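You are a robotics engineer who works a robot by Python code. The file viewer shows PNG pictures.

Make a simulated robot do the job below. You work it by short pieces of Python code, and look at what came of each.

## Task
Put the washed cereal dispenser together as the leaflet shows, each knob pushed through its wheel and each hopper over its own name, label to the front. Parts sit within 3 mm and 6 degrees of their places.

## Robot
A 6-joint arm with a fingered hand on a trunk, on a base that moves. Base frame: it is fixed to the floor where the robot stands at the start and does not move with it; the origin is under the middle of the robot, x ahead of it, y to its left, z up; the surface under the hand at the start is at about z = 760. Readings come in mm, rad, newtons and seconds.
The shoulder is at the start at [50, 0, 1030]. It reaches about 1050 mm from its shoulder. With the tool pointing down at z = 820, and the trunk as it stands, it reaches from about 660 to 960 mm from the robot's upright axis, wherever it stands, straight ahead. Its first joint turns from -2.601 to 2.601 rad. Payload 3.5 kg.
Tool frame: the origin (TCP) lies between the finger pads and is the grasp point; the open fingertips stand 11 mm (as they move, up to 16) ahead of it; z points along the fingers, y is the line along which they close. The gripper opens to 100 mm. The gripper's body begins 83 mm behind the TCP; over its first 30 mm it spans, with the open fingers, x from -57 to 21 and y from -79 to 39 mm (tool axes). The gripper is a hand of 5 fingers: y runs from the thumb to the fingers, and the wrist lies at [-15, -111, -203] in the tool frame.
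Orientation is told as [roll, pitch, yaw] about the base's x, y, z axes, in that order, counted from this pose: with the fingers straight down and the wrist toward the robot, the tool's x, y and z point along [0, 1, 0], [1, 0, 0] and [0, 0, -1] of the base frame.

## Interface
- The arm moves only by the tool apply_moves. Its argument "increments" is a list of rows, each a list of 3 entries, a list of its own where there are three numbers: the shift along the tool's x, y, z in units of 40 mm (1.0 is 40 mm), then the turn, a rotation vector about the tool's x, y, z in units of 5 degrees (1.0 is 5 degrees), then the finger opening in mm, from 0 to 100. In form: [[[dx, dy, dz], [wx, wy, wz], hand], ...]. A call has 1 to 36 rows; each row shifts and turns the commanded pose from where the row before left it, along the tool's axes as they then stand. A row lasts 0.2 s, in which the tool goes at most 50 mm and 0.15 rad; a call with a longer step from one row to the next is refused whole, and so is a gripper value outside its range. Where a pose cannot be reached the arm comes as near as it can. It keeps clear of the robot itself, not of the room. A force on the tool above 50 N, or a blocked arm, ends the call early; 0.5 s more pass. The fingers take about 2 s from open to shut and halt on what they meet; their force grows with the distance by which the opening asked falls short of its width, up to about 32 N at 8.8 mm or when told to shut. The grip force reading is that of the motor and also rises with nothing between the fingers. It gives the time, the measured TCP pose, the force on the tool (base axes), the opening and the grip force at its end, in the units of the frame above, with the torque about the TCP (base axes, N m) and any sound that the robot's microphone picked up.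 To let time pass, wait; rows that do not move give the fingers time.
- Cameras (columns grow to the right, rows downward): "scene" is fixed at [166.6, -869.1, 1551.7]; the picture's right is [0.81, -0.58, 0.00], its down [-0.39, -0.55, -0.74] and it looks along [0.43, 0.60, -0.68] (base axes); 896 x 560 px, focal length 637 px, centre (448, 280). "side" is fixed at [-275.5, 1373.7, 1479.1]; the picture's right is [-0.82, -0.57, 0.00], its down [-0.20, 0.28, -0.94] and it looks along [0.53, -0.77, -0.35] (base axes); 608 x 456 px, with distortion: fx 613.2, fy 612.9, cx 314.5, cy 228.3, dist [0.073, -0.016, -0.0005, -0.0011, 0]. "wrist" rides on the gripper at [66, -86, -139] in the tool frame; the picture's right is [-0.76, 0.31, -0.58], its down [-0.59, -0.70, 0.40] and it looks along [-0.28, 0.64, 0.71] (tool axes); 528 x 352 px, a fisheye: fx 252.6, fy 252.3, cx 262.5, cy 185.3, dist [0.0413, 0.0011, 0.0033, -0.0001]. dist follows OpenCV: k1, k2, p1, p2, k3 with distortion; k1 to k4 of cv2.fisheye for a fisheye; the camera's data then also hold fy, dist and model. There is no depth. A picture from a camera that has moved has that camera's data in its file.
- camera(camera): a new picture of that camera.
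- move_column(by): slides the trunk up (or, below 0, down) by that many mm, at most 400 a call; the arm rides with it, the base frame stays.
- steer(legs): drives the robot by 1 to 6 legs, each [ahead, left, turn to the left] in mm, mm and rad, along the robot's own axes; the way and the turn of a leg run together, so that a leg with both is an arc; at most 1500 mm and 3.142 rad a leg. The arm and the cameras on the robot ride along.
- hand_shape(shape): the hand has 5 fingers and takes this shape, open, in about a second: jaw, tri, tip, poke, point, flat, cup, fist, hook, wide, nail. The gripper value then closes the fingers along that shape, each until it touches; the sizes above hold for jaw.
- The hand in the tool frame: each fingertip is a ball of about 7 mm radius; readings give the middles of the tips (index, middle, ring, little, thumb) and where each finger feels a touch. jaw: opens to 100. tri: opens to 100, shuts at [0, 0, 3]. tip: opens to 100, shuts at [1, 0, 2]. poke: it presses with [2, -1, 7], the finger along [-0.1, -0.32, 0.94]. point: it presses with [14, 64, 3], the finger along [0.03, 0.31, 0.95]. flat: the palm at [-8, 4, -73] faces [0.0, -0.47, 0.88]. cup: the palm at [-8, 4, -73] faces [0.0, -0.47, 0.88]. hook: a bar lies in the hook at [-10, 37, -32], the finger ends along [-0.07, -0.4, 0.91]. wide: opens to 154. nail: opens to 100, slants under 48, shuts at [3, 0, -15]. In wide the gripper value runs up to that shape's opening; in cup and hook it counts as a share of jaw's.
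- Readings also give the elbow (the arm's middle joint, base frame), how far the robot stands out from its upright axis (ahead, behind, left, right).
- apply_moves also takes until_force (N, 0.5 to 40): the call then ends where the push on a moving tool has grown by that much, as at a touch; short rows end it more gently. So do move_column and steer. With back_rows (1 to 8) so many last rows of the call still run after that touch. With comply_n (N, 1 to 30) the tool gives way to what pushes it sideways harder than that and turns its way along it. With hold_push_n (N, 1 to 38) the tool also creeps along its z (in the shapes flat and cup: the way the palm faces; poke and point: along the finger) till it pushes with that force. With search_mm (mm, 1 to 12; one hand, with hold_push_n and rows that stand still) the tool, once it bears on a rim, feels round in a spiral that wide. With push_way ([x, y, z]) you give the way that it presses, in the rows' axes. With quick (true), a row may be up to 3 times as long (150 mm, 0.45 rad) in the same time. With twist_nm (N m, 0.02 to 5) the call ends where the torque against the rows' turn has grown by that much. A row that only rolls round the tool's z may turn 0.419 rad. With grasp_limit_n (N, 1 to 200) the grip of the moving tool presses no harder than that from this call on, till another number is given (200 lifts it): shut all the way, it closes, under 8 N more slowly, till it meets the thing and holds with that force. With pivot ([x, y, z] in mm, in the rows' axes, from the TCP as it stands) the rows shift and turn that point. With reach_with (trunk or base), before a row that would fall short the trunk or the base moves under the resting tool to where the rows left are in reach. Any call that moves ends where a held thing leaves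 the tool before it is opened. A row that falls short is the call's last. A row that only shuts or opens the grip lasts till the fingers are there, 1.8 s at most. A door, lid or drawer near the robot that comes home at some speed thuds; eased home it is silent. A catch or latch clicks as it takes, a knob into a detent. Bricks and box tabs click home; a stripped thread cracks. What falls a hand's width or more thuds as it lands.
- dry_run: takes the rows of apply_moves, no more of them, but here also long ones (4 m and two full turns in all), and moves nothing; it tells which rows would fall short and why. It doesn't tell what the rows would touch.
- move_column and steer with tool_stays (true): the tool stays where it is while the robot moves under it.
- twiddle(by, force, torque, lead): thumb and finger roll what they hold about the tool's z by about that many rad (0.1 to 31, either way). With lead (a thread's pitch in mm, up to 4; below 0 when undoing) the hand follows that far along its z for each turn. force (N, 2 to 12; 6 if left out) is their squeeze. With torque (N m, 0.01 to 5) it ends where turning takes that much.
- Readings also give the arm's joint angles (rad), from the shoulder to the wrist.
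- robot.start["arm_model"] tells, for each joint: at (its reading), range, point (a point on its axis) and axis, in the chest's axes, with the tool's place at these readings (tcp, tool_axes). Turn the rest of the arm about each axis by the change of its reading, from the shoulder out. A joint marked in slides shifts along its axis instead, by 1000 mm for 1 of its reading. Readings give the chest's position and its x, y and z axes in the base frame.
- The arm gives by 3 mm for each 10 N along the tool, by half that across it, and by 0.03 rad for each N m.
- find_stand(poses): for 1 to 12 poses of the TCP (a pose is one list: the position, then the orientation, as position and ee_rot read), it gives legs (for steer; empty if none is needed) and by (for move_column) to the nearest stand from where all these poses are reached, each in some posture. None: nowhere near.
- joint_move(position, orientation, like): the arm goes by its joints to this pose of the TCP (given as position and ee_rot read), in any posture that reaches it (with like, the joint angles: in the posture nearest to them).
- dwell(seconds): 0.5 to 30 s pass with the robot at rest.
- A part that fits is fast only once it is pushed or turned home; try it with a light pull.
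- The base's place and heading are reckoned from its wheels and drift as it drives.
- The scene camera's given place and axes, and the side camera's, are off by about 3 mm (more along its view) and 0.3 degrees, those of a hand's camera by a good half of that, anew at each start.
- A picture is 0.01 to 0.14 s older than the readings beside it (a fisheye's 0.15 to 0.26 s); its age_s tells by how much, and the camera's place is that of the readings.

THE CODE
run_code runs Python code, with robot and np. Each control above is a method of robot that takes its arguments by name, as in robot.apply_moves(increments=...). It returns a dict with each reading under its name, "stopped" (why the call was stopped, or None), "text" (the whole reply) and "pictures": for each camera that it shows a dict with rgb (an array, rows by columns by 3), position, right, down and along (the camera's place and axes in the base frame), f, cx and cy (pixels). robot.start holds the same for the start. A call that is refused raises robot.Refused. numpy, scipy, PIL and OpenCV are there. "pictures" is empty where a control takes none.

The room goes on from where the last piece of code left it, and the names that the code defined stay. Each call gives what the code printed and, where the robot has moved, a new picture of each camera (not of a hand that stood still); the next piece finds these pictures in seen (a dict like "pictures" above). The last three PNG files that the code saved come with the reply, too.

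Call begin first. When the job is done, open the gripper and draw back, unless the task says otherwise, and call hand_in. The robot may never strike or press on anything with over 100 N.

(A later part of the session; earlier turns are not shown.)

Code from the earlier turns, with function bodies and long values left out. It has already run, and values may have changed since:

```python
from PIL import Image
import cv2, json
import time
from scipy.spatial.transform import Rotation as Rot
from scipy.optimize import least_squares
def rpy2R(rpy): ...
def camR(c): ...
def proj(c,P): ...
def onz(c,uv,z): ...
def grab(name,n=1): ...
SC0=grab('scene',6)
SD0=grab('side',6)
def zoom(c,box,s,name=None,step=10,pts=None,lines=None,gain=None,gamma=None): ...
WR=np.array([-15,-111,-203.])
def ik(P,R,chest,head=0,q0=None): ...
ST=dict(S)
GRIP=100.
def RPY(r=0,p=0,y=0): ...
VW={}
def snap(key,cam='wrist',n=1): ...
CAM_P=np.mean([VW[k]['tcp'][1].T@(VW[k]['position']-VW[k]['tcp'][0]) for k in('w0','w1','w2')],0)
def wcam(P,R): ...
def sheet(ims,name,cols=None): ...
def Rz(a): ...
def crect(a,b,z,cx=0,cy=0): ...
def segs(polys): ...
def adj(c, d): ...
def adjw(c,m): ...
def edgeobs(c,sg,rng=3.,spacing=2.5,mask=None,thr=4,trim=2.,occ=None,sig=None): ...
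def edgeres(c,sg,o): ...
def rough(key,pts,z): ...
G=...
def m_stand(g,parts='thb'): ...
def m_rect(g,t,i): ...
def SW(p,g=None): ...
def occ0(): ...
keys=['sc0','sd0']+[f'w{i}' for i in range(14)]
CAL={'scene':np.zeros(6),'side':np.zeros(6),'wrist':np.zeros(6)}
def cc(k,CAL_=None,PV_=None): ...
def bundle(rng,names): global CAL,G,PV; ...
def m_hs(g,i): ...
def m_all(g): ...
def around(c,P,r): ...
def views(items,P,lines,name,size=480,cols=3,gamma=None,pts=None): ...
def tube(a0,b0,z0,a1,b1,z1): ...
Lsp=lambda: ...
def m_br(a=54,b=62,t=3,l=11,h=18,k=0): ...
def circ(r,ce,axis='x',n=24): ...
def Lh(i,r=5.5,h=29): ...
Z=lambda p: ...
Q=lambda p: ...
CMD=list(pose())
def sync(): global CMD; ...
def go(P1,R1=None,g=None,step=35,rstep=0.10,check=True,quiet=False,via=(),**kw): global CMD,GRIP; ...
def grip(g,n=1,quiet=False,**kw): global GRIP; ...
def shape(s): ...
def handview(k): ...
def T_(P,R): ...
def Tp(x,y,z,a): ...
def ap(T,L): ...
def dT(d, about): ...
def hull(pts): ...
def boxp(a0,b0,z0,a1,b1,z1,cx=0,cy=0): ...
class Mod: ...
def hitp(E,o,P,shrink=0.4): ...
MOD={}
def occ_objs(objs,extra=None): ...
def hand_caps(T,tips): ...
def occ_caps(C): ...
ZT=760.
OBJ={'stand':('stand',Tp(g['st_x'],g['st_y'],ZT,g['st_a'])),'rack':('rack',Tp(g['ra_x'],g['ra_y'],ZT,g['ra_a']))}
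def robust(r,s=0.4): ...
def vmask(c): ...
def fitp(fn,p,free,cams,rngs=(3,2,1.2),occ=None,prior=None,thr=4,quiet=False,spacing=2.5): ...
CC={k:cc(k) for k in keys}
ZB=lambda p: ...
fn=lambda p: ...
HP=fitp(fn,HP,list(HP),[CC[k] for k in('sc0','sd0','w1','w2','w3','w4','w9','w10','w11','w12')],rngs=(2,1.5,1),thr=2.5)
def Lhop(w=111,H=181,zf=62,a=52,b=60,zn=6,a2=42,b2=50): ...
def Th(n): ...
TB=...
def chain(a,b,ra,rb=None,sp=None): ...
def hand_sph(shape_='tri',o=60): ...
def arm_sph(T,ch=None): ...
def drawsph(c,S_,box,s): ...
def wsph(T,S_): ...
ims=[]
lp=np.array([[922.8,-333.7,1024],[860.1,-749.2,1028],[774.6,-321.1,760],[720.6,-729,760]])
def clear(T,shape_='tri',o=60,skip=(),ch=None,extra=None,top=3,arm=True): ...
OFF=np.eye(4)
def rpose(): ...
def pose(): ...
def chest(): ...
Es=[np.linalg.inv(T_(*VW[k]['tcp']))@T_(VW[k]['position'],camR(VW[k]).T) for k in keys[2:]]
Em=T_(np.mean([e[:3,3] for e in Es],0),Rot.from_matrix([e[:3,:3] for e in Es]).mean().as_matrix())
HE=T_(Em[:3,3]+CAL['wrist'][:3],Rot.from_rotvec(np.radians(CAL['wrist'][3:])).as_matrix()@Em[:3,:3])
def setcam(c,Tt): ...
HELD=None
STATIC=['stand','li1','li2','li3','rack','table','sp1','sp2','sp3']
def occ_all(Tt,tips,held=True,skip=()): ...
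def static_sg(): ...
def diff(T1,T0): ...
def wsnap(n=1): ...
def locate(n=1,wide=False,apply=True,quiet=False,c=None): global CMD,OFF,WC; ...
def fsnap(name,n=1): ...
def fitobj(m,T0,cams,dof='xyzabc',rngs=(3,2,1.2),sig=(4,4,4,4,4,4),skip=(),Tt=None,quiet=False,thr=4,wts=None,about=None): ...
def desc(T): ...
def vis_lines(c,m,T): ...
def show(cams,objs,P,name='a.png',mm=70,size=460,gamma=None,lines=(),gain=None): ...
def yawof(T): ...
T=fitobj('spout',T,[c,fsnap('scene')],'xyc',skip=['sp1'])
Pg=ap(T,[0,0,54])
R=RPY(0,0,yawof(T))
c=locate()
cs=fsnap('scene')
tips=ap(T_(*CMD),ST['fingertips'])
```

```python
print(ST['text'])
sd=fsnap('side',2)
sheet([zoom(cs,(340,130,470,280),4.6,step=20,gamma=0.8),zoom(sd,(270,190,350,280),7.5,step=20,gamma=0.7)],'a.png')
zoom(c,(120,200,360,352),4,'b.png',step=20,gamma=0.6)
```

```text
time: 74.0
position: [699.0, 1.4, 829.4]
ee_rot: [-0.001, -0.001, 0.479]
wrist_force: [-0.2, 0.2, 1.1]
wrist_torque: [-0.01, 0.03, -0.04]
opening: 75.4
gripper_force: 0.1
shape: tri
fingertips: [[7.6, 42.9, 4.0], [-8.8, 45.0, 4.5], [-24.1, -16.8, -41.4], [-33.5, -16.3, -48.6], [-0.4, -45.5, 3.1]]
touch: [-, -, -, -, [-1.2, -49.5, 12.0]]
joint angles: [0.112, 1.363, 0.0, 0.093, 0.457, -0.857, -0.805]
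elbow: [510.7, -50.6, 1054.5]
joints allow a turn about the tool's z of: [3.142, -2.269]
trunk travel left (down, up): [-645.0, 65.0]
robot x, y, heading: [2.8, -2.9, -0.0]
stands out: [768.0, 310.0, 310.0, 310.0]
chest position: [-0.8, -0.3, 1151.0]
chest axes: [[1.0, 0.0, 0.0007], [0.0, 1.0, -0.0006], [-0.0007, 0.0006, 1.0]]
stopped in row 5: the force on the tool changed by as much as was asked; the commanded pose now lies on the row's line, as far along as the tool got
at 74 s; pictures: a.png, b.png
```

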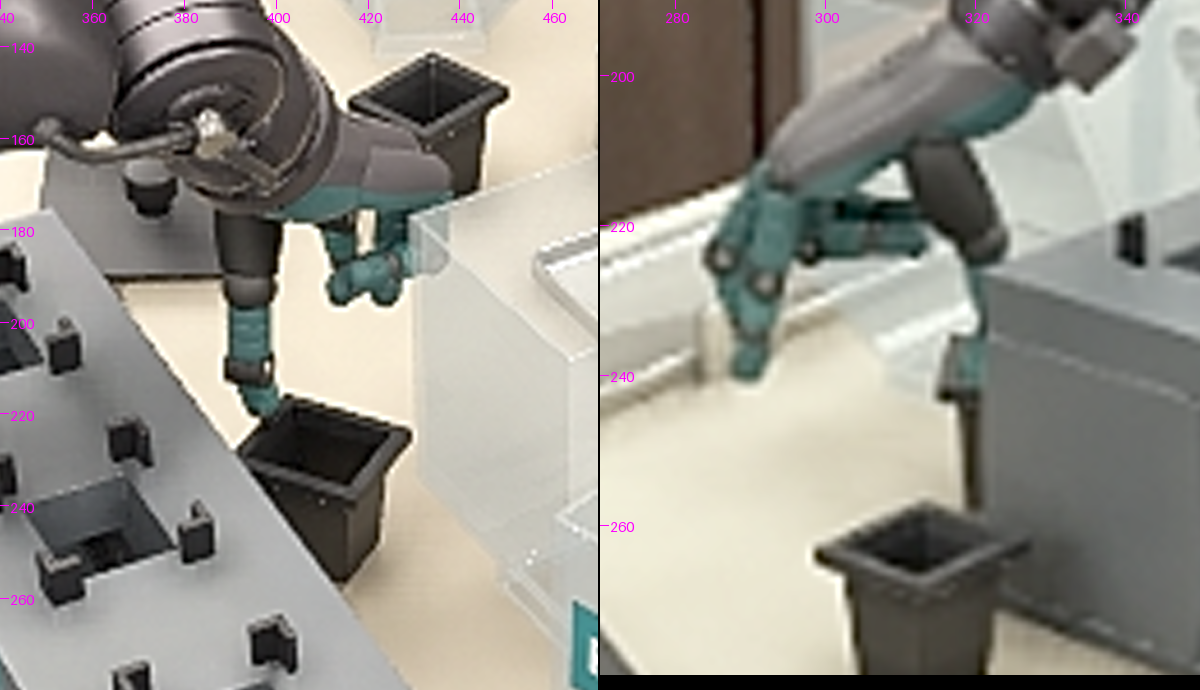

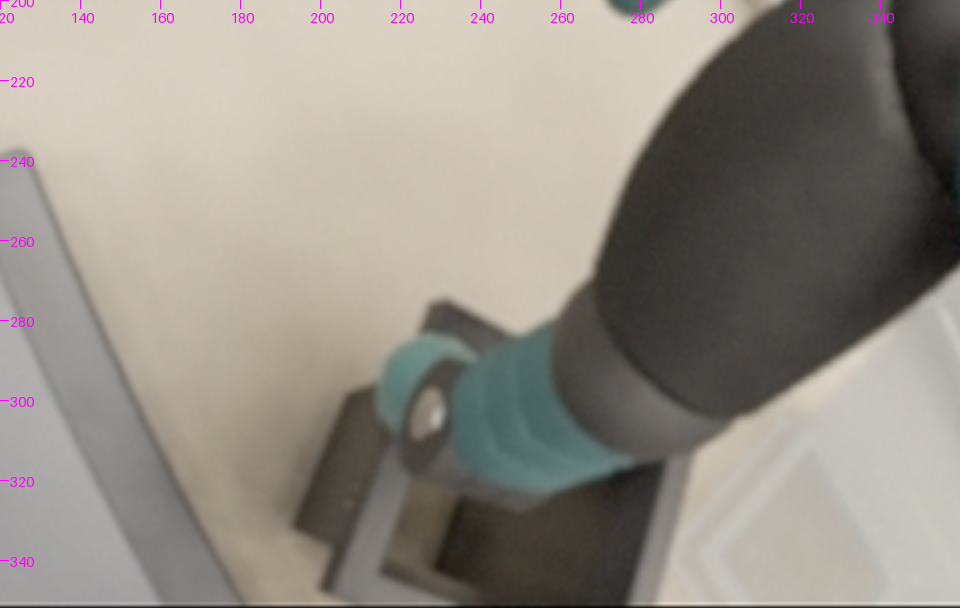

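```python
go(CMD[0]+[0,0,60],step=15); go([690,-30,1010],RPY(0,10,20)); c=locate(); cs=fsnap('scene',2); sd=fsnap('side',2)
p=np.array([onz(cs,(340+a/4.6,130+b/4.6),816.7) for a,b in[(285,396),(412,433),(348,497),(236,452)]]); print(p.mean(0))
T=Tp(*p.mean(0)[:2],ZT,28); T=fitobj('spout',T,[c,cs],'xyc',rngs=(5,3,1.5),skip=['sp1']); print(desc(T),desc(OBJ['sp1'][1])); OBJ['sp1']=('spout',T)
d=np.abs(cs['rgb'].astype(int)-SC0['rgb']).max(2); d2=np.abs(sd['rgb'].astype(int)-SD0['rgb']).max(2)
sheet([Image.fromarray(np.clip(d*3,0,255).astype(np.uint8)),Image.fromarray(np.clip(d2*3,0,255).astype(np.uint8))],'a.png')
```

```text
stop None | p [699.1, 2.1, 890.9] rpy [-0.1 -0.2 27.4] | F [0.2, 0.3, 0.0] T [0.01, 0.02, -0.01] | open 75.4 gf 0.1 | q [0.112, 1.47, 0.0, 0.084, 0.426, -0.951, -0.749] | t 75.3
    err [ 0.22 -0.34  2.32  0.17 -0.26 -0.08]
stop None | p [687.3, -29.5, 1014.3] rpy [-0.1  9.6 19.7] | F [0.0, 0.5, 0.1] T [-0.04, -0.02, -0.01] | open 75.4 gf 0.1 | q [0.12, 1.714, 0.0, 0.101, 0.216, -1.286, -0.482] | t 76.5
    err [-1.7   1.14  2.52  0.04 -0.44 -0.15]
locate n 418 med 0.24 corr [-1.16  1.7  -0.39  0.12 -0.64  0.12] sd [0.28 0.23 0.42 0.06 0.07 0.04]
[667.32 -46.87 816.7 ]
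fit spout d [-1.38 -0.87  0.    0.    0.    1.24] sd [0.14 0.15 0.37] [(153, 0.32), (115, 0.25)]
[665.94 -47.75 760.     0.     0.    29.24] [700.24   2.11 760.     0.     0.    27.58]
at 76 s; pictures: scene, wrist, side, a.png
```

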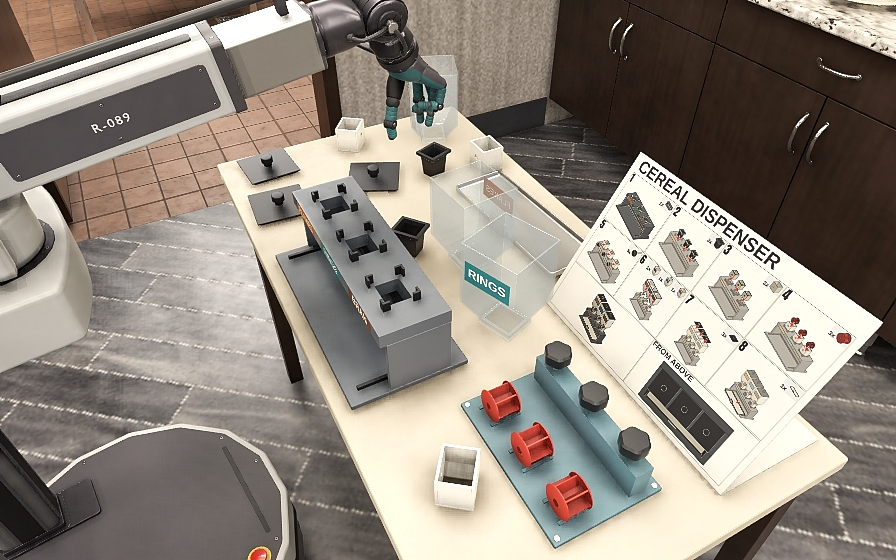

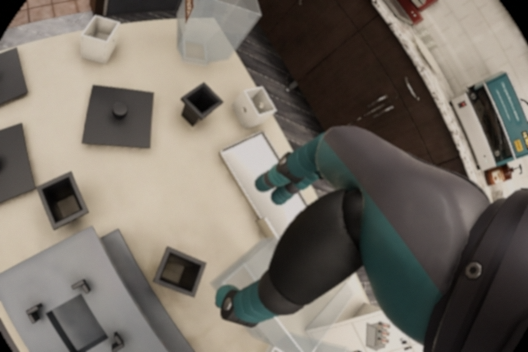

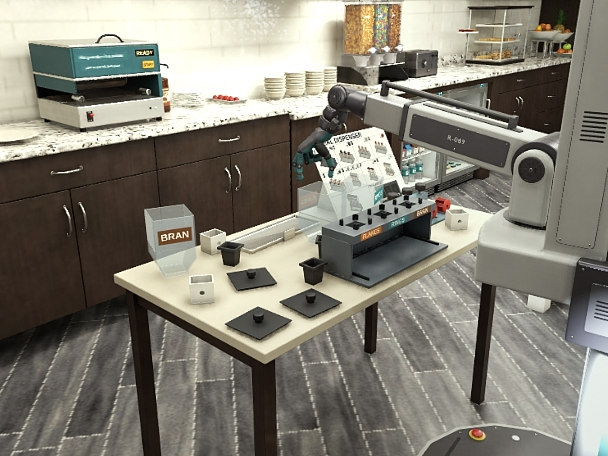

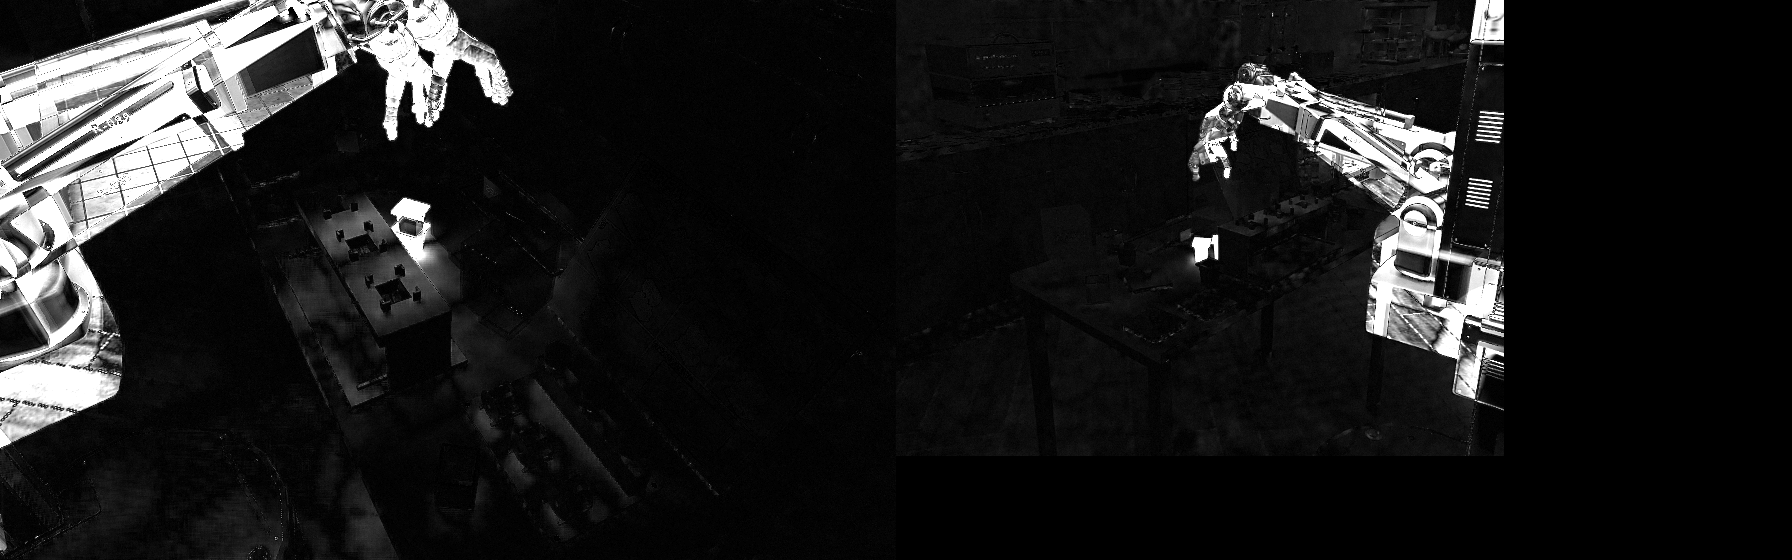

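```python
def Rt(ax,deg): return Rot.from_euler(ax,deg,degrees=True).as_matrix()
res=[]
T=OBJ['sp1'][1]
for k,o in((0,68),(180,68),(-90,76),(90,76)):
  for ry in(-40,-30,-20,-10,0,10,20,30,40):
    for rx in(-20,-10,0,10,20):
      for dx in(0,):
        R=RPY(0,0,yawof(T)+k)@Rt('y',ry)@Rt('x',rx); P=ap(T,[0,0,54])
        cl=clear(T_(P,R),'tri',o,skip=['sp1'],top=2); res.append((cl[0][0],k,ry,rx,cl))
res.sort(key=lambda r:-r[0])
for r in res[:14]:
    R=RPY(0,0,yawof(T)+r[1])@Rt('y',r[2])@Rt('x',r[3]); print(r,ik(ap(T,[0,0,54]),R,*chest()))
print([r for r in res if r[1]==0 and r[3]==0])
```

```text
(21.1, 180, 0, -20, [(21.1, 'hopf', [11, 28, -82]), (25.1, 'stand', [-8, 56, -38])]) (array([-0.07,  1.34,  0.  ,  0.3 , -0.47, -2.23,  2.59]), False)
(19.4, 180, 10, -20, [(19.4, 'stand', [-8, 56, -38]), (29.7, 'table', [0, -42, 3])]) (array([-0.1 ,  1.33,  0.  ,  0.29, -0.54, -2.19,  2.71]), False)
(18.0, 180, 0, -10, [(18.0, 'stand', [-8, 56, -38]), (18.5, 'hopf', [66, -86, -139])]) (array([-0.05,  1.36,  0.  ,  0.27, -0.38, -2.1 ,  2.62]), False)
(14.0, 180, 20, -20, [(14.0, 'stand', [-8, 56, -38]), (30.5, 'table', [0, -42, 3])]) (array([-0.13,  1.31,  0.  ,  0.29, -0.62, -2.16,  2.84]), False)
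(13.1, 180, 10, -10, [(13.1, 'stand', [-8, 56, -38]), (36.5, 'table', [0, -42, 3])]) (array([-0.09,  1.35,  0.  ,  0.26, -0.48, -2.05,  2.73]), False)
(10.0, 0, -20, 20, [(10.0, 'stand', [66, -86, -139]), (20.1, 'hopf', [-35, -6, -49])]) (array([ 0.02,  1.37,  0.  ,  0.08, -0.17, -0.94, -0.5 ]), True)
(9.1, 180, 30, -20, [(9.1, 'stand', [-8, 56, -38]), (31.8, 'table', [0, -42, 3])]) (array([-0.16,  1.29,  0.  ,  0.28, -0.7 , -2.14,  2.97]), False)
(8.9, 180, 0, 0, [(8.9, 'hopf', [66, -86, -139]), (12.0, 'stand', [-8, 56, -38])]) (array([-0.03,  1.39,  0.  ,  0.24, -0.3 , -1.96,  2.63]), True)
(8.0, 180, 20, -10, [(8.0, 'stand', [-43, 28, -82]), (37.0, 'table', [0, -41, 3])]) (array([-0.13,  1.34,  0.  ,  0.25, -0.57, -2.01,  2.85]), False)
(6.6, 0, -10, 20, [(6.6, 'hopf', [-40, -40, -118]), (24.6, 'stand', [66, -86, -139])]) (array([ 0.07,  1.39,  0.  ,  0.1 ,  0.02, -1.04, -0.62]), True)
(6.3, 180, -10, -20, [(6.3, 'hopf', [11, 28, -82]), (28.2, 'stand', [-9, 42, 4])]) (array([-0.03,  1.34,  0.  ,  0.31, -0.4 , -2.27,  2.47]), False)
(5.0, 0, -10, 10, [(5.0, 'hopf', [-40, -13, -106]), (12.8, 'stand', [66, -86, -139])]) (array([ 0.12,  1.36,  0.  ,  0.07,  0.18, -0.89, -0.75]), True)
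(4.9, 180, 40, -20, [(4.9, 'stand', [-8, 56, -38]), (33.5, 'table', [0, -41, 3])]) (array([-0.18,  1.27,  0.  ,  0.28, -0.78, -2.13, -3.19]), False)
(4.2, 0, -10, 0, [(4.2, 'hopf', [-40, 4, -98]), (6.7, 'stand', [-15, -48, -122])]) (array([ 0.16,  1.32,  0.  ,  0.05,  0.4 , -0.74, -0.95]), True)
[(4.2, 0, -10, 0, [(4.2, 'hopf', [-40, 4, -98]), (6.7, 'stand', [-15, -48, -122])]), (-3.3, 0, -20, 0, [(-3.3, 'stand', [66, -86, -139]), (16.0, 'hopf', [-38, 8, -49])]), (-12.2, 0, 0, 0, [(-12.2, 'hopf', [-40, 4, -98]), (13.7, 'stand', [66, -86, -139])]), (-19.2, 0, -30, 0, [(-19.2, 'stand', [66, -86, -139]), (26.2, 'hopf', [-38, 8, -49])]), (-23.5, 0, -40, 0, [(-23.5, 'stand', [-15, -48, -122]), (36.8, 'hopf', [-39, 12, -49])]), (-26.1, 0, 10, 0, [(-26.1, 'hopf', [-40, 4, -98]), (23.2, 'stand', [-15, -48, -122])]), (-35.0, 0, 20, 0, [(-35.0, 'hopf', [-40, 4, -98]), (28.5, 'stand', [0, -49, -20])]), (-42.3, 0, 30, 0, [(-42.3, 'hopf', [-40, 13, -94]), (12.6, 'hopr', [-15, -111, -203])]), (-50.2, 0, 40, 0, [(-50.2, 'hopf', [-40, 13, -94]), (-21.6, 'hopr', [-15, -111, -203])])]
at 76 s; pictures: none, as the robot has not moved
```

```python
res=[]
for dx in(8,12,15):
  for ry in(0,-4,-8):
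    for rx in(0,5):
      for dyaw in(0,-6):
        R=RPY(0,0,yawof(T)+dyaw)@Rt('y',ry)@Rt('x',rx); P=ap(T,[0,dx,55])
        cl=clear(T_(P,R),'tri',68,skip=['sp1'],top=2); res.append((cl[0][0],dx,ry,rx,dyaw,cl))
res.sort(key=lambda r:-r[0])
for r in res[:12]: print(r)
print([r for r in res if r[2]==0 and r[3]==0 and r[4]==0])
```

```text
(12.0, 12, -8, 5, 0, [(12.0, 'stand', [66, -86, -139]), (12.6, 'hopf', [-40, -5, -102])])
(11.6, 15, -8, 5, 0, [(11.6, 'stand', [-15, -48, -122]), (15.6, 'hopf', [-40, -5, -102])])
(10.8, 12, -8, 5, -6, [(10.8, 'stand', [66, -86, -139]), (12.1, 'hopf', [-40, -5, -102])])
(10.5, 15, -8, 5, -6, [(10.5, 'stand', [-15, -48, -122]), (15.1, 'hopf', [-40, -5, -102])])
(8.7, 8, -8, 5, 0, [(8.7, 'hopf', [-40, -5, -102]), (12.7, 'stand', [66, -86, -139])])
(8.3, 15, -4, 5, 0, [(8.3, 'hopf', [-40, -5, -102]), (14.9, 'stand', [-15, -48, -122])])
(8.1, 8, -8, 5, -6, [(8.1, 'hopf', [-40, -5, -102]), (10.8, 'stand', [66, -86, -139])])
(7.7, 15, -4, 5, -6, [(7.7, 'hopf', [-40, -5, -102]), (13.1, 'stand', [-15, -48, -122])])
(6.7, 15, -4, 0, 0, [(6.7, 'stand', [-15, -48, -122]), (8.4, 'hopf', [-40, 4, -98])])
(6.2, 8, -8, 0, 0, [(6.2, 'stand', [-15, -48, -122]), (8.5, 'hopf', [-40, 4, -98])])
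(5.5, 12, -4, 0, 0, [(5.5, 'hopf', [-40, 4, -98]), (7.8, 'stand', [-15, -48, -122])])
(5.3, 12, -4, 5, 0, [(5.3, 'hopf', [-40, -5, -102]), (16.2, 'stand', [-15, -48, -122])])
[(1.5, 15, 0, 0, 0, [(1.5, 'hopf', [-40, -5, -102]), (9.4, 'stand', [-15, -48, -122])]), (-1.4, 12, 0, 0, 0, [(-1.4, 'hopf', [-40, -5, -102]), (10.6, 'stand', [-15, -48, -122])]), (-5.1, 8, 0, 0, 0, [(-5.1, 'hopf', [-40, 4, -98]), (12.3, 'stand', [-15, -48, -122])])]
at 76 s; pictures: none, as the robot has not moved
```

```python
def pathclear(wps,shape_=None,o=None,skip=(),extra=None,start=None,n=None):
    P,R=start or CMD; worst=(1e9,)
    for P1,R1 in wps:
        P1=np.array(P1,float); rv=Rot.from_matrix(R.T@R1).as_rotvec(); m=n or int(max(np.linalg.norm(P1-P)/12,np.linalg.norm(rv)/0.08))+2
        for s in np.linspace(0,1,m):
            Tt=T_(P+(P1-P)*s,R@Rot.from_rotvec(rv*s).as_matrix()); c_=clear(Tt,shape_ or ST['shape'],GRIP if o is None else o,skip=skip,extra=extra,top=1)[0]
            if c_[0]<worst[0]: worst=c_+(Tt[:3,3].round(),)
        P,R=P1,R1
    return worst
R=RPY(0,0,yawof(T))@Rt('y',-8)@Rt('x',5); Pg=ap(T,[0,12,53]); Ph=Pg+[-2,8,170]
print(pathclear([(Ph,R),(Pg+[0,3,45],R),(Pg,R)],o=68,skip=['sp1']))
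go(Ph,R,g=68); locate()
go(Pg+[0,3,45],R,step=15,until_force=4); c=locate(); cs=fsnap('scene')
T=fitobj('spout',T,[c,cs],'xyc',skip=['sp1']); OBJ['sp1']=('spout',T)
Pg=ap(T,[0,12,53])
go(Pg+[0,0,22],R,step=8,until_force=3); c=locate(); cs=fsnap('scene')
def tipc(): return [circ(7,t,'z') for t in ap(T_(*CMD),ST['fingertips'])[[0,1,4]]]
show([c,cs],[('spout',T)],Pg,mm=65,lines=tipc(),gamma=0.7)
```

```text
(10.1, 'stand', [66, -86, -139], array([660., -37., 813.]))
stop None | p [656.5, -32.2, 986.4] rpy [-7.8  5.  28. ] | F [-0.7, -0.3, 0.1] T [-0.03, 0.0, 0.02] | open 68.8 gf 0.0 | q [0.124, 1.662, 0.0, 0.045, 0.239, -1.141, -0.705] | t 77.5
    err [-0.5  -2.42  0.76  0.14  0.11 -0.4 ]
locate n 534 med 0.28 corr [ 0.74 -2.08  2.33  0.16  0.23 -0.58] sd [0.16 0.17 0.28 0.05 0.06 0.03]
stop None | p [659.5, -34.5, 857.9] rpy [-7.7  5.2 28.9] | F [0.2, -0.8, -0.5] T [-0.02, -0.01, 0.01] | open 68.8 gf 0.0 | q [0.131, 1.421, 0.0, 0.052, 0.291, -0.915, -0.806] | t 83.0
    err [ 0.86  0.31 -2.04  0.21  0.35  0.5 ]
locate n 318 med 0.34 corr [-0.36  0.19 -0.1   0.13  0.24  0.48] sd [0.09 0.08 0.24 0.05 0.05 0.03]
fit spout d [ 0.   -0.06  0.    0.    0.    0.25] sd [0.17 0.16 0.49] [(83, 0.43), (105, 0.21)]
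stop None | p [658.1, -37.5, 836.7] rpy [-8.4  4.8 28.4] | F [-0.7, 0.0, -0.4] T [0.03, 0.01, 0.0] | open 68.8 gf 0.1 | q [0.134, 1.379, 0.0, 0.054, 0.295, -0.864, -0.819] | t 84.4
    err [-0.79  0.25  0.32 -0.2  -0.33  0.02]
locate n 253 med 0.3 corr [-1.26 -0.27 -0.12 -0.37 -0.25 -0.01] sd [0.1  0.1  0.26 0.06 0.05 0.03]
at 84 s; pictures: scene, wrist, side, a.png
```

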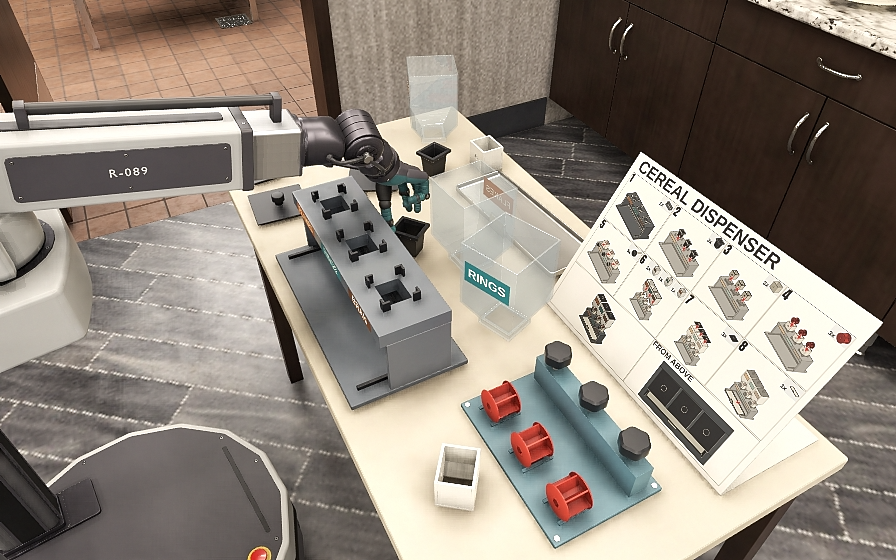

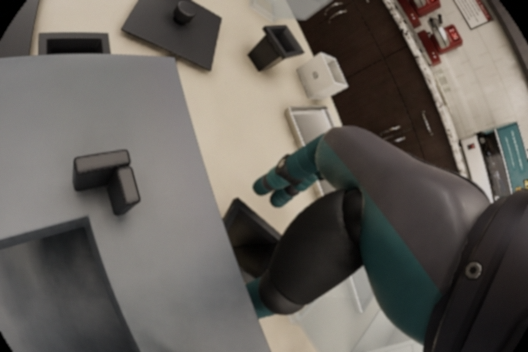

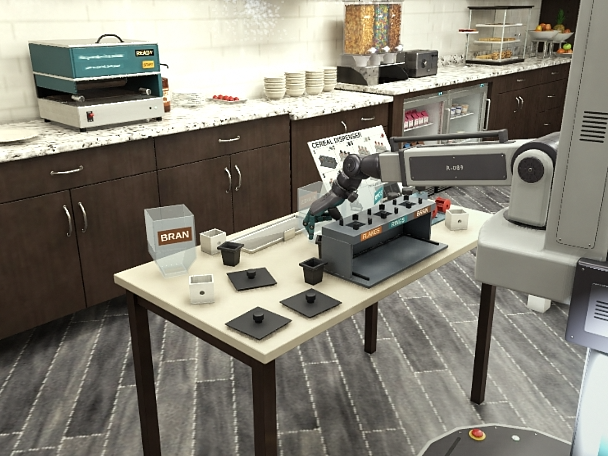

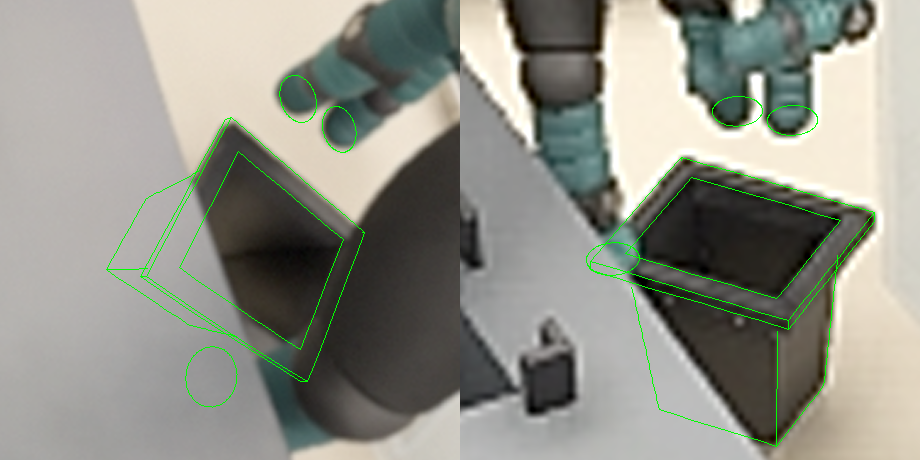

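```python
r=go(Pg,R,step=6,until_force=3)
if not r['stopped']:
    cs=fsnap('scene'); T2=fitobj('spout',T,[cs],'xyc',skip=['sp1'])
    grip(30,n=2,grasp_limit_n=6)
    cs=fsnap('scene'); c=locate()
    show([c,cs],[('spout',T)],Pg,mm=65,lines=tipc(),gamma=0.7)
```

```text
stop None | p [658.7, -39.2, 814.1] rpy [-7.8  5.  28.5] | F [-0.7, 0.3, 0.3] T [-0.03, -0.01, 0.0] | open 68.8 gf 0.1 | q [0.138, 1.339, 0.0, 0.061, 0.309, -0.836, -0.836] | t 85.7
    err [-0.51 -1.57 -0.51  0.14  0.12  0.08]
fit spout d [ 0.64  0.66  0.    0.    0.   -0.73] sd [0.35 0.35 0.94] [(102, 0.19)]
stop None | p [658.8, -39.2, 814.3] rpy [-7.8  5.  28.5] | F [0.0, -0.2, -0.4] T [0.0, 0.01, 0.04] | open 46.3 gf 6.5 | q [0.138, 1.34, 0.0, 0.061, 0.309, -0.836, -0.836] | t 87.0
    touch: [[9.1, 23.6, -1.9], [-9.1, 24.1, 0.5], -, -, [0.1, -28.1, 2.4]]
   tips [[9.3, 28.5, 4.3], [-8.9, 29.4, 4.9], [-22.6, -17.9, -45.7], [-31.2, -16.9, -53.8], [0.1, -33.2, 2.5]]
locate n 135 med 0.28 corr [-0.59 -1.56 -0.68 -0.13  0.25 -0.01] sd [0.17 0.15 0.3  0.13 0.08 0.05]
at 87 s; pictures: scene, wrist, side, a.png
```

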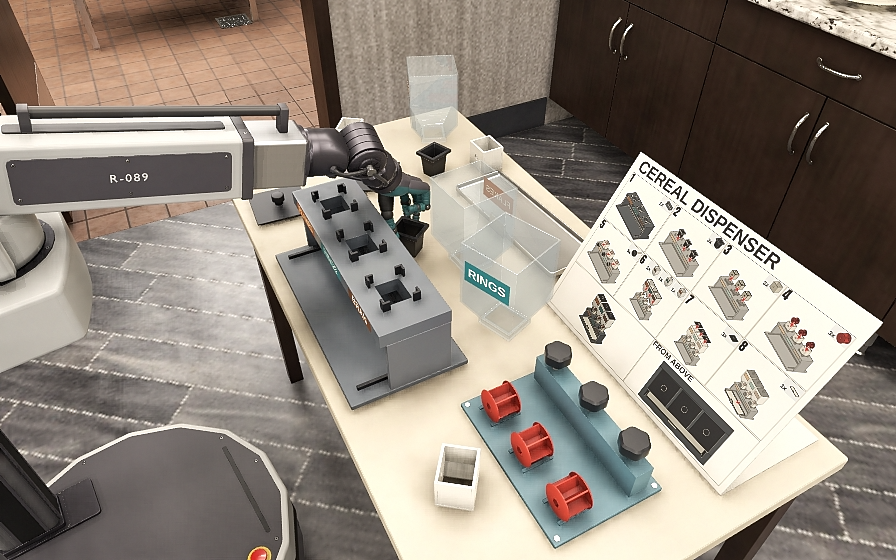

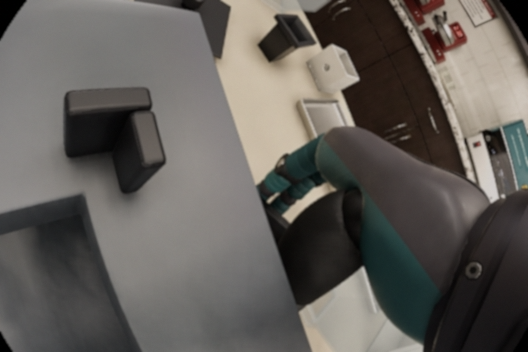

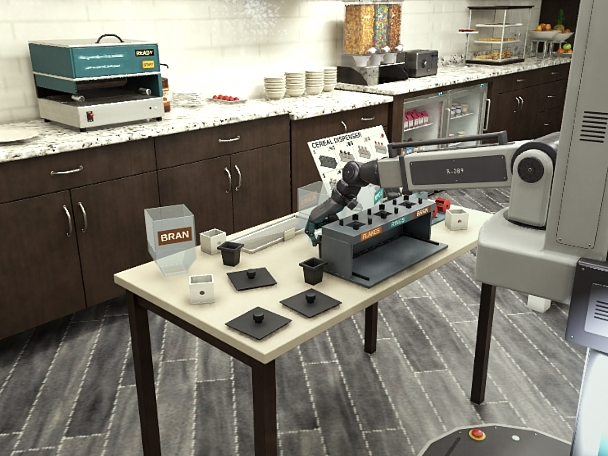

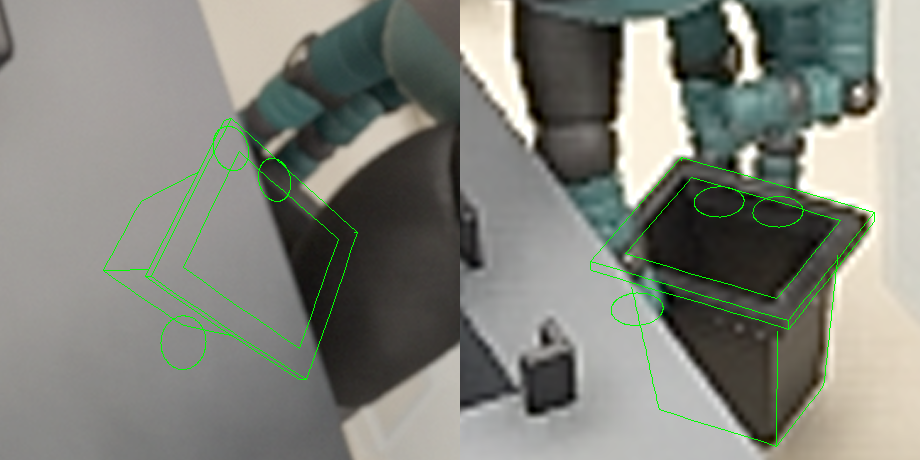

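```python
def take(name):
    global HELD
    m,T=OBJ.pop(name); HELD=[name,m,np.linalg.inv(T_(*CMD))@T]
def heldT(): return T_(*CMD)@HELD[2]
def refit(cams,**kw):
    T=fitobj(HELD[1],heldT(),cams,**kw); HELD[2]=np.linalg.inv(T_(*CMD))@T; return T
def toolfor(Tobj): T=Tobj@np.linalg.inv(HELD[2]); return T[:3,3],T[:3,:3]
def drop(T=None):
    global HELD
    OBJ[HELD[0]]=(HELD[1],heldT() if T is None else T); HELD=None
take('sp1')
go(CMD[0]+[0,2,15],step=5,until_force=5,quiet=True); go(CMD[0]+[0,8,60],step=10,until_force=5)
go([712,50,875],step=20)
c=locate(); cs=fsnap('scene'); sd=fsnap('side'); T=refit([c,cs,sd],wts=[1,1,.5]); print(desc(T))
show([c,cs,sd],[('spout',T)],ap(T,[0,0,30]),mm=65,gamma=0.7)
```

```text
stop None | p [660.1, -28.1, 888.9] rpy [-8.   5.  28.5] | F [-0.5, 0.2, 0.1] T [0.02, -0.01, 0.0] | open 45.4 gf 6.2 | q [0.117, 1.477, 0.0, 0.049, 0.265, -0.962, -0.761] | t 91.0
    touch: [[9.3, 23.1, -3.2], [-9.1, 23.7, 0.4], -, -, [0.0, -29.2, 2.4]]
    err [ 1.39  1.19 -0.15  0.18 -0.19  0.08]
stop None | p [712.1, 50.1, 879.3] rpy [-8.   5.2 28.5] | F [-0.3, -0.6, 0.0] T [0.0, 0.0, -0.01] | open 45.4 gf 6.0 | q [-0.03, 1.466, 0.0, 0.098, 0.176, -0.92, -0.586] | t 92.4
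    touch: [[9.5, 23.3, -3.7], [-9.2, 24.2, 0.3], -, -, [0.3, -29.1, 2.0]]
    err [ 0.71  0.56  2.57  0.02 -0.02  0.03]
locate n 276 med 0.29 corr [-1.69  0.1  -0.42  0.04 -0.   -0.19] sd [0.15 0.16 0.31 0.1  0.08 0.04]
fit spout d [-2.8  -1.05  2.44 -0.06 -0.65  0.24] sd [0.33 0.16 0.34 0.32 0.45 0.65] [(61, 0.25), (96, 0.46), (53, 0.56)]
[714.47  40.13 824.71  -0.34  -0.56  29.54]
at 92 s; pictures: scene, wrist, side, a.png
```

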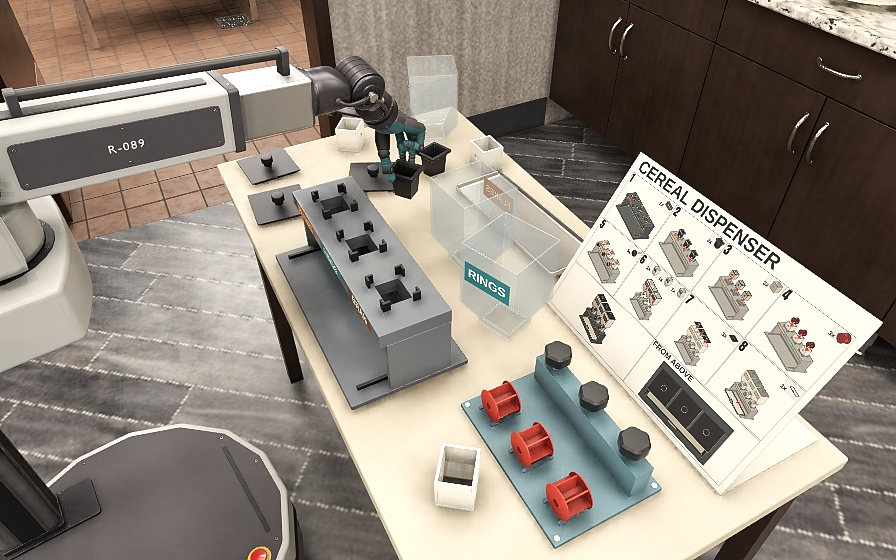

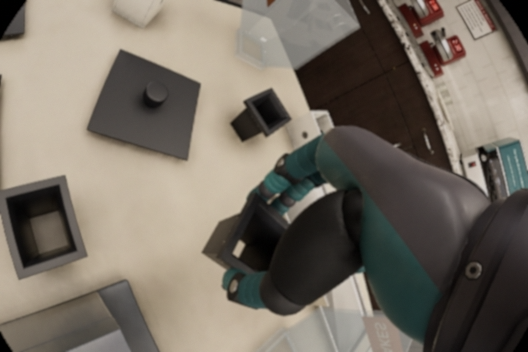

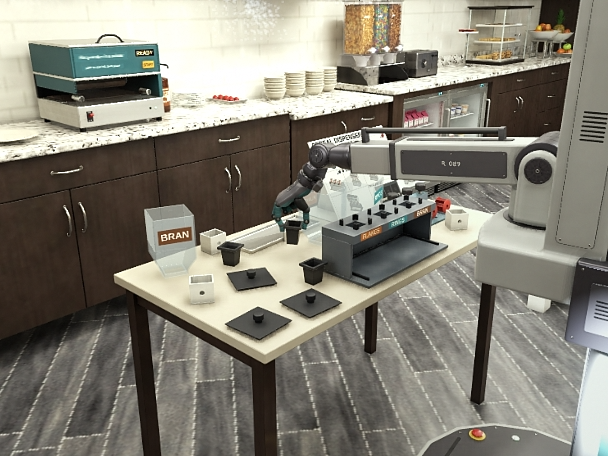

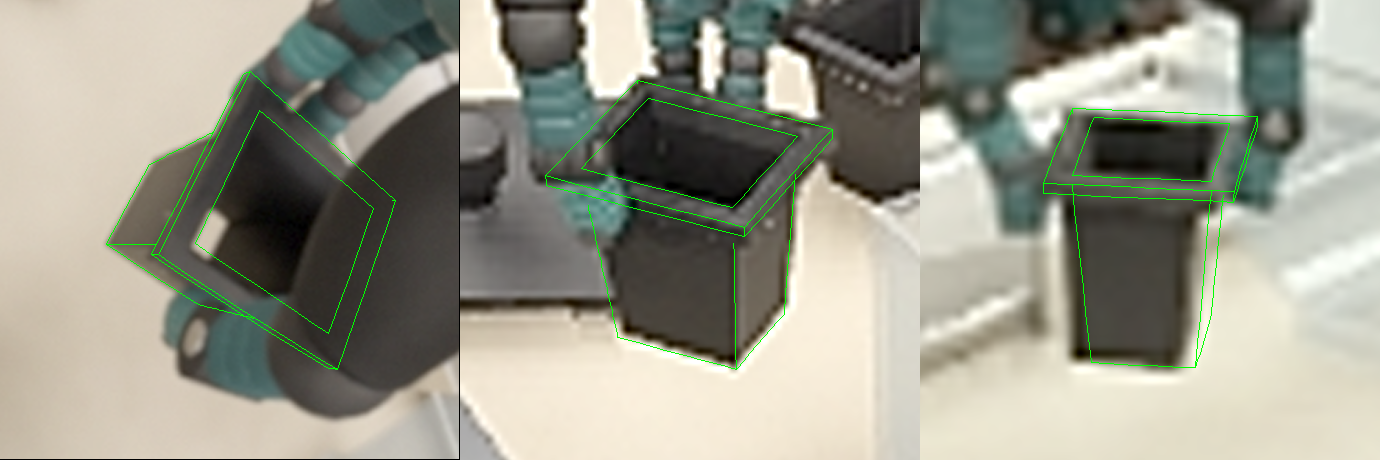

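```python
T=refit([c,cs,sd],rngs=(5,4,3,2,1.2),sig=(6,6,6,10,10,6)); print(desc(T), desc(Tp(0,0,0,-yawof(T))@T))
show([c,cs,sd],[('spout',T)],ap(T,[0,0,30]),mm=65,gamma=0.7)
```

```text
fit spout d [-0.48 -0.08  0.49  0.42 -0.84  1.52] sd [0.25 0.14 0.27 0.27 0.35 0.45] [(74, 0.34), (97, 0.39), (53, 0.46)]
[714.62  40.4  825.21  -0.4   -1.5   31.06] [ 633.   -334.11  825.21   -0.4    -1.5    -0.  ]
at 92 s; pictures: a.png
```

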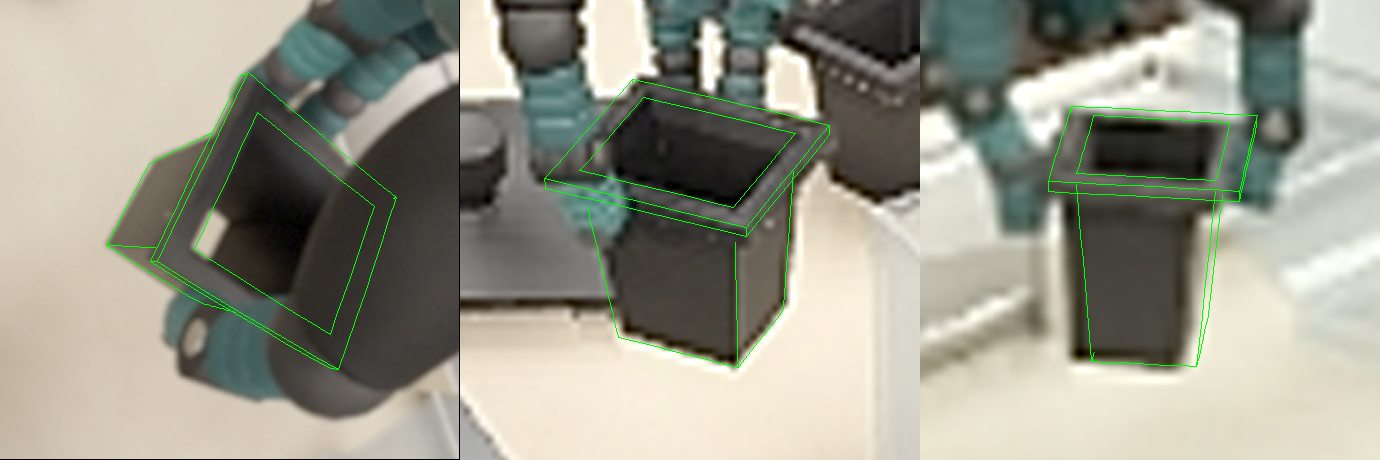

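```python
def score(m,T,cams,skip=(),thr=4):
    hc=occ_caps(hand_caps(T_(*CMD),ST['fingertips'])); oc=occ_objs([v for k,v in OBJ.items() if k not in skip]+[(m,T)],hc); sg=ap(T,MOD[m].sg); out=[]
    for c in cams:
        o=edgeobs(c,sg,1.2,2,occ=oc,thr=thr,trim=1.5); r=edgeres(c,sg,o)/np.maximum(o[:,6],1e-3) if len(o) else np.zeros(0)
        out.append(float((o[:,6]*np.exp(-r**2/(2*.5**2))).sum()))
    return out
def multifit(m,T0,cams,about,tilt=7,skip=(),**kw):
    best=[]
    for a,b in[(0,0),(1,0),(-1,0),(0,1),(0,-1),(1,1),(1,-1),(-1,1),(-1,-1)]:
        T=T0@dT(np.array([0,0,0,a*tilt,b*tilt,0.]),np.array(about,float))
        T=fitobj(m,T,cams,quiet=True,skip=skip,sig=(5,5,5,6,6,5),**kw); s=score(m,T,cams,skip); best.append((sum(s),s,T))
    best.sort(key=lambda b:-b[0])
    for b in best[:4]: print(round(b[0],1),np.round(b[1]),desc(b[2]))
    return best[0][2]
t=time.time(); T=multifit('spout',T,[c,cs,sd],[0,0,55]); print(time.time()-t); HELD[2]=np.linalg.inv(T_(*CMD))@T
show([c,cs,sd],[('spout',T)],ap(T,[0,0,30]),mm=65,gamma=0.7)
show([c,cs,sd],[],ap(T,[0,0,30]),'b.png',mm=65,gamma=0.5)
```

```text
140.4 [40. 63. 38.] [717.04  41.55 825.19  -0.7   -4.28  30.24]
139.6 [39. 64. 37.] [716.94  41.53 825.28  -0.76  -4.15  30.35]
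137.0 [43. 63. 31.] [714.6   40.41 825.18  -0.25  -1.42  31.1 ]
136.4 [42. 63. 31.] [714.58  40.37 825.06  -0.14  -1.23  31.17]
14.503860712051392
at 92 s; pictures: a.png, b.png
```

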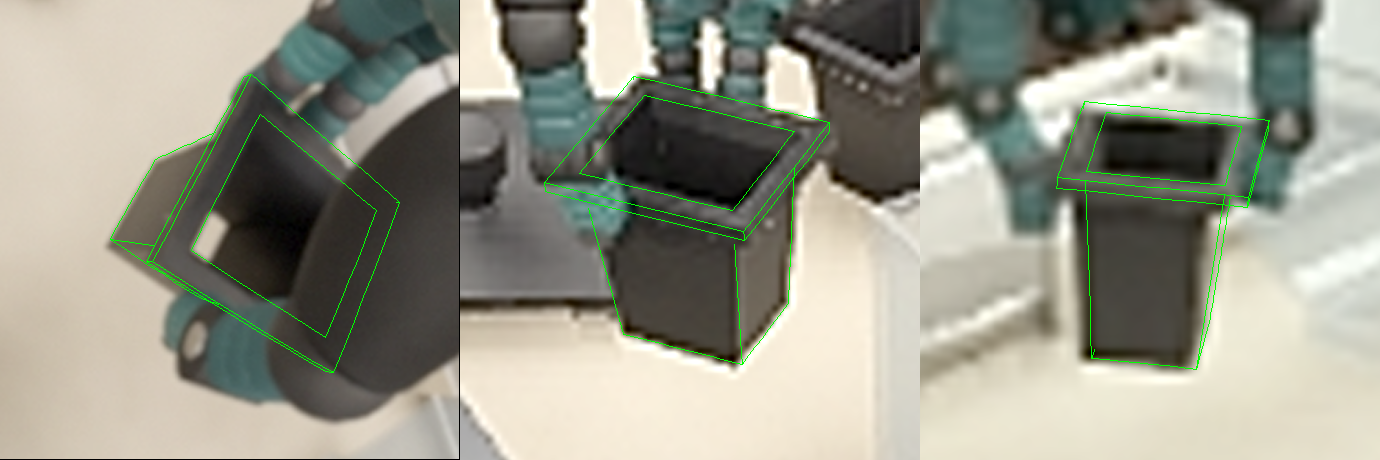

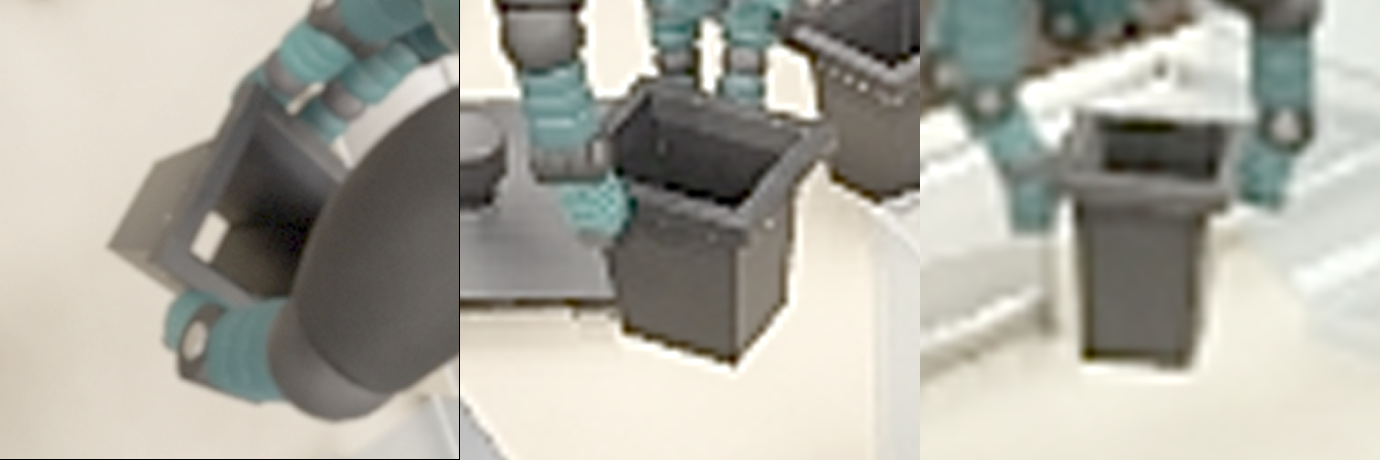

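```python
def spmod(p): return Mod(tube(p['a'],p['b'],p['H'],p['a'],p['b'],p['H']-p['t'])+tube(p['a1'],p['a1']+8,p['H']-p['t'],p['a0'],p['a0']+8,0)+[crect(p['ai'],p['ai']+8,p['H'])],[boxp(p['a'],p['b'],p['H'],p['a'],p['b'],p['H']-p['t']),boxp(p['a1'],p['a1']+8,p['H']-p['t'],p['a0'],p['a0']+8,0)])
SP=dict(a=52,b=60,H=57,t=4,a1=37.5,a0=30,ai=35)
for i in(1,2,3): SP.update({f'x{i}':G[f'sp{i}_x'],f'y{i}':G[f'sp{i}_y'],f'c{i}':G[f'sp{i}_a']})
def fn(p):
    m=spmod(p); return [ap(Tp(p[f'x{i}'],p[f'y{i}'],ZT,p[f'c{i}']),l) for i in(1,2,3) for l in m.lines]
def oc(p):
    MOD['tmp']=spmod(p); return occ_objs([v for k,v in OBJ.items() if k[:2]!='sp']+[('tmp',Tp(p[f'x{i}'],p[f'y{i}'],ZT,p[f'c{i}'])) for i in(1,2,3)])
SP=fitp(fn,SP,list(SP),[CC[k] for k in('sc0','w0','w1','w2','w3','w4','w5','w10','w11','w12','w13')],rngs=(1.5,1.2,1),occ=oc,prior={k:2 for k in SP})
MOD['spout']=spmod(SP)
ims=[]
for i in(1,2,3):
    Ti=Tp(SP[f'x{i}'],SP[f'y{i}'],ZT,SP[f'c{i}']); cc_=CC['sd0']; ims.append(zoom(cc_,around(cc_,ap(Ti,[0,0,30]),22),460/44,step=0,lines=vis_lines(cc_,'spout',Ti),gamma=.6))
sheet(ims,'b.png')
T=multifit('spout',T,[c,cs],[0,0,55],tilt=5)
show([c,cs,sd],[('spout',T)],ap(T,[0,0,30]),mm=65,gamma=0.6)
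```

```text
{'a': 52.1, 'b': 60.5, 'H': 57.2, 't': 0.6, 'a1': 37.9, 'a0': 29.6, 'ai': 39.5, 'x1': 700.7, 'y1': 2.4, 'c1': 28.3, 'x2': 860.6, 'y2': 154.4, 'c2': -77.4, 'x3': 591.5, 'y3': 118.7, 'c3': -6.8} [(180, 0.21), (259, 0.15), (380, 0.21), (225, 0.25), (174, 0.24), (122, 0.26), (357, 0.17), (301, 0.24), (464, 0.14), (225, 0.28), (218, 0.2)]
152.4 [ 43. 109.] [714.67  40.45 825.64   0.17  -1.79  30.44]
149.9 [ 40. 110.] [715.69  40.78 825.64  -0.22  -2.97  29.98]
148.0 [ 40. 108.] [715.83  40.84 825.68  -0.27  -3.2   30.06]
147.4 [ 47. 100.] [714.94  40.19 825.3   -0.79  -1.93  30.5 ]
at 92 s; pictures: b.png, a.png
```

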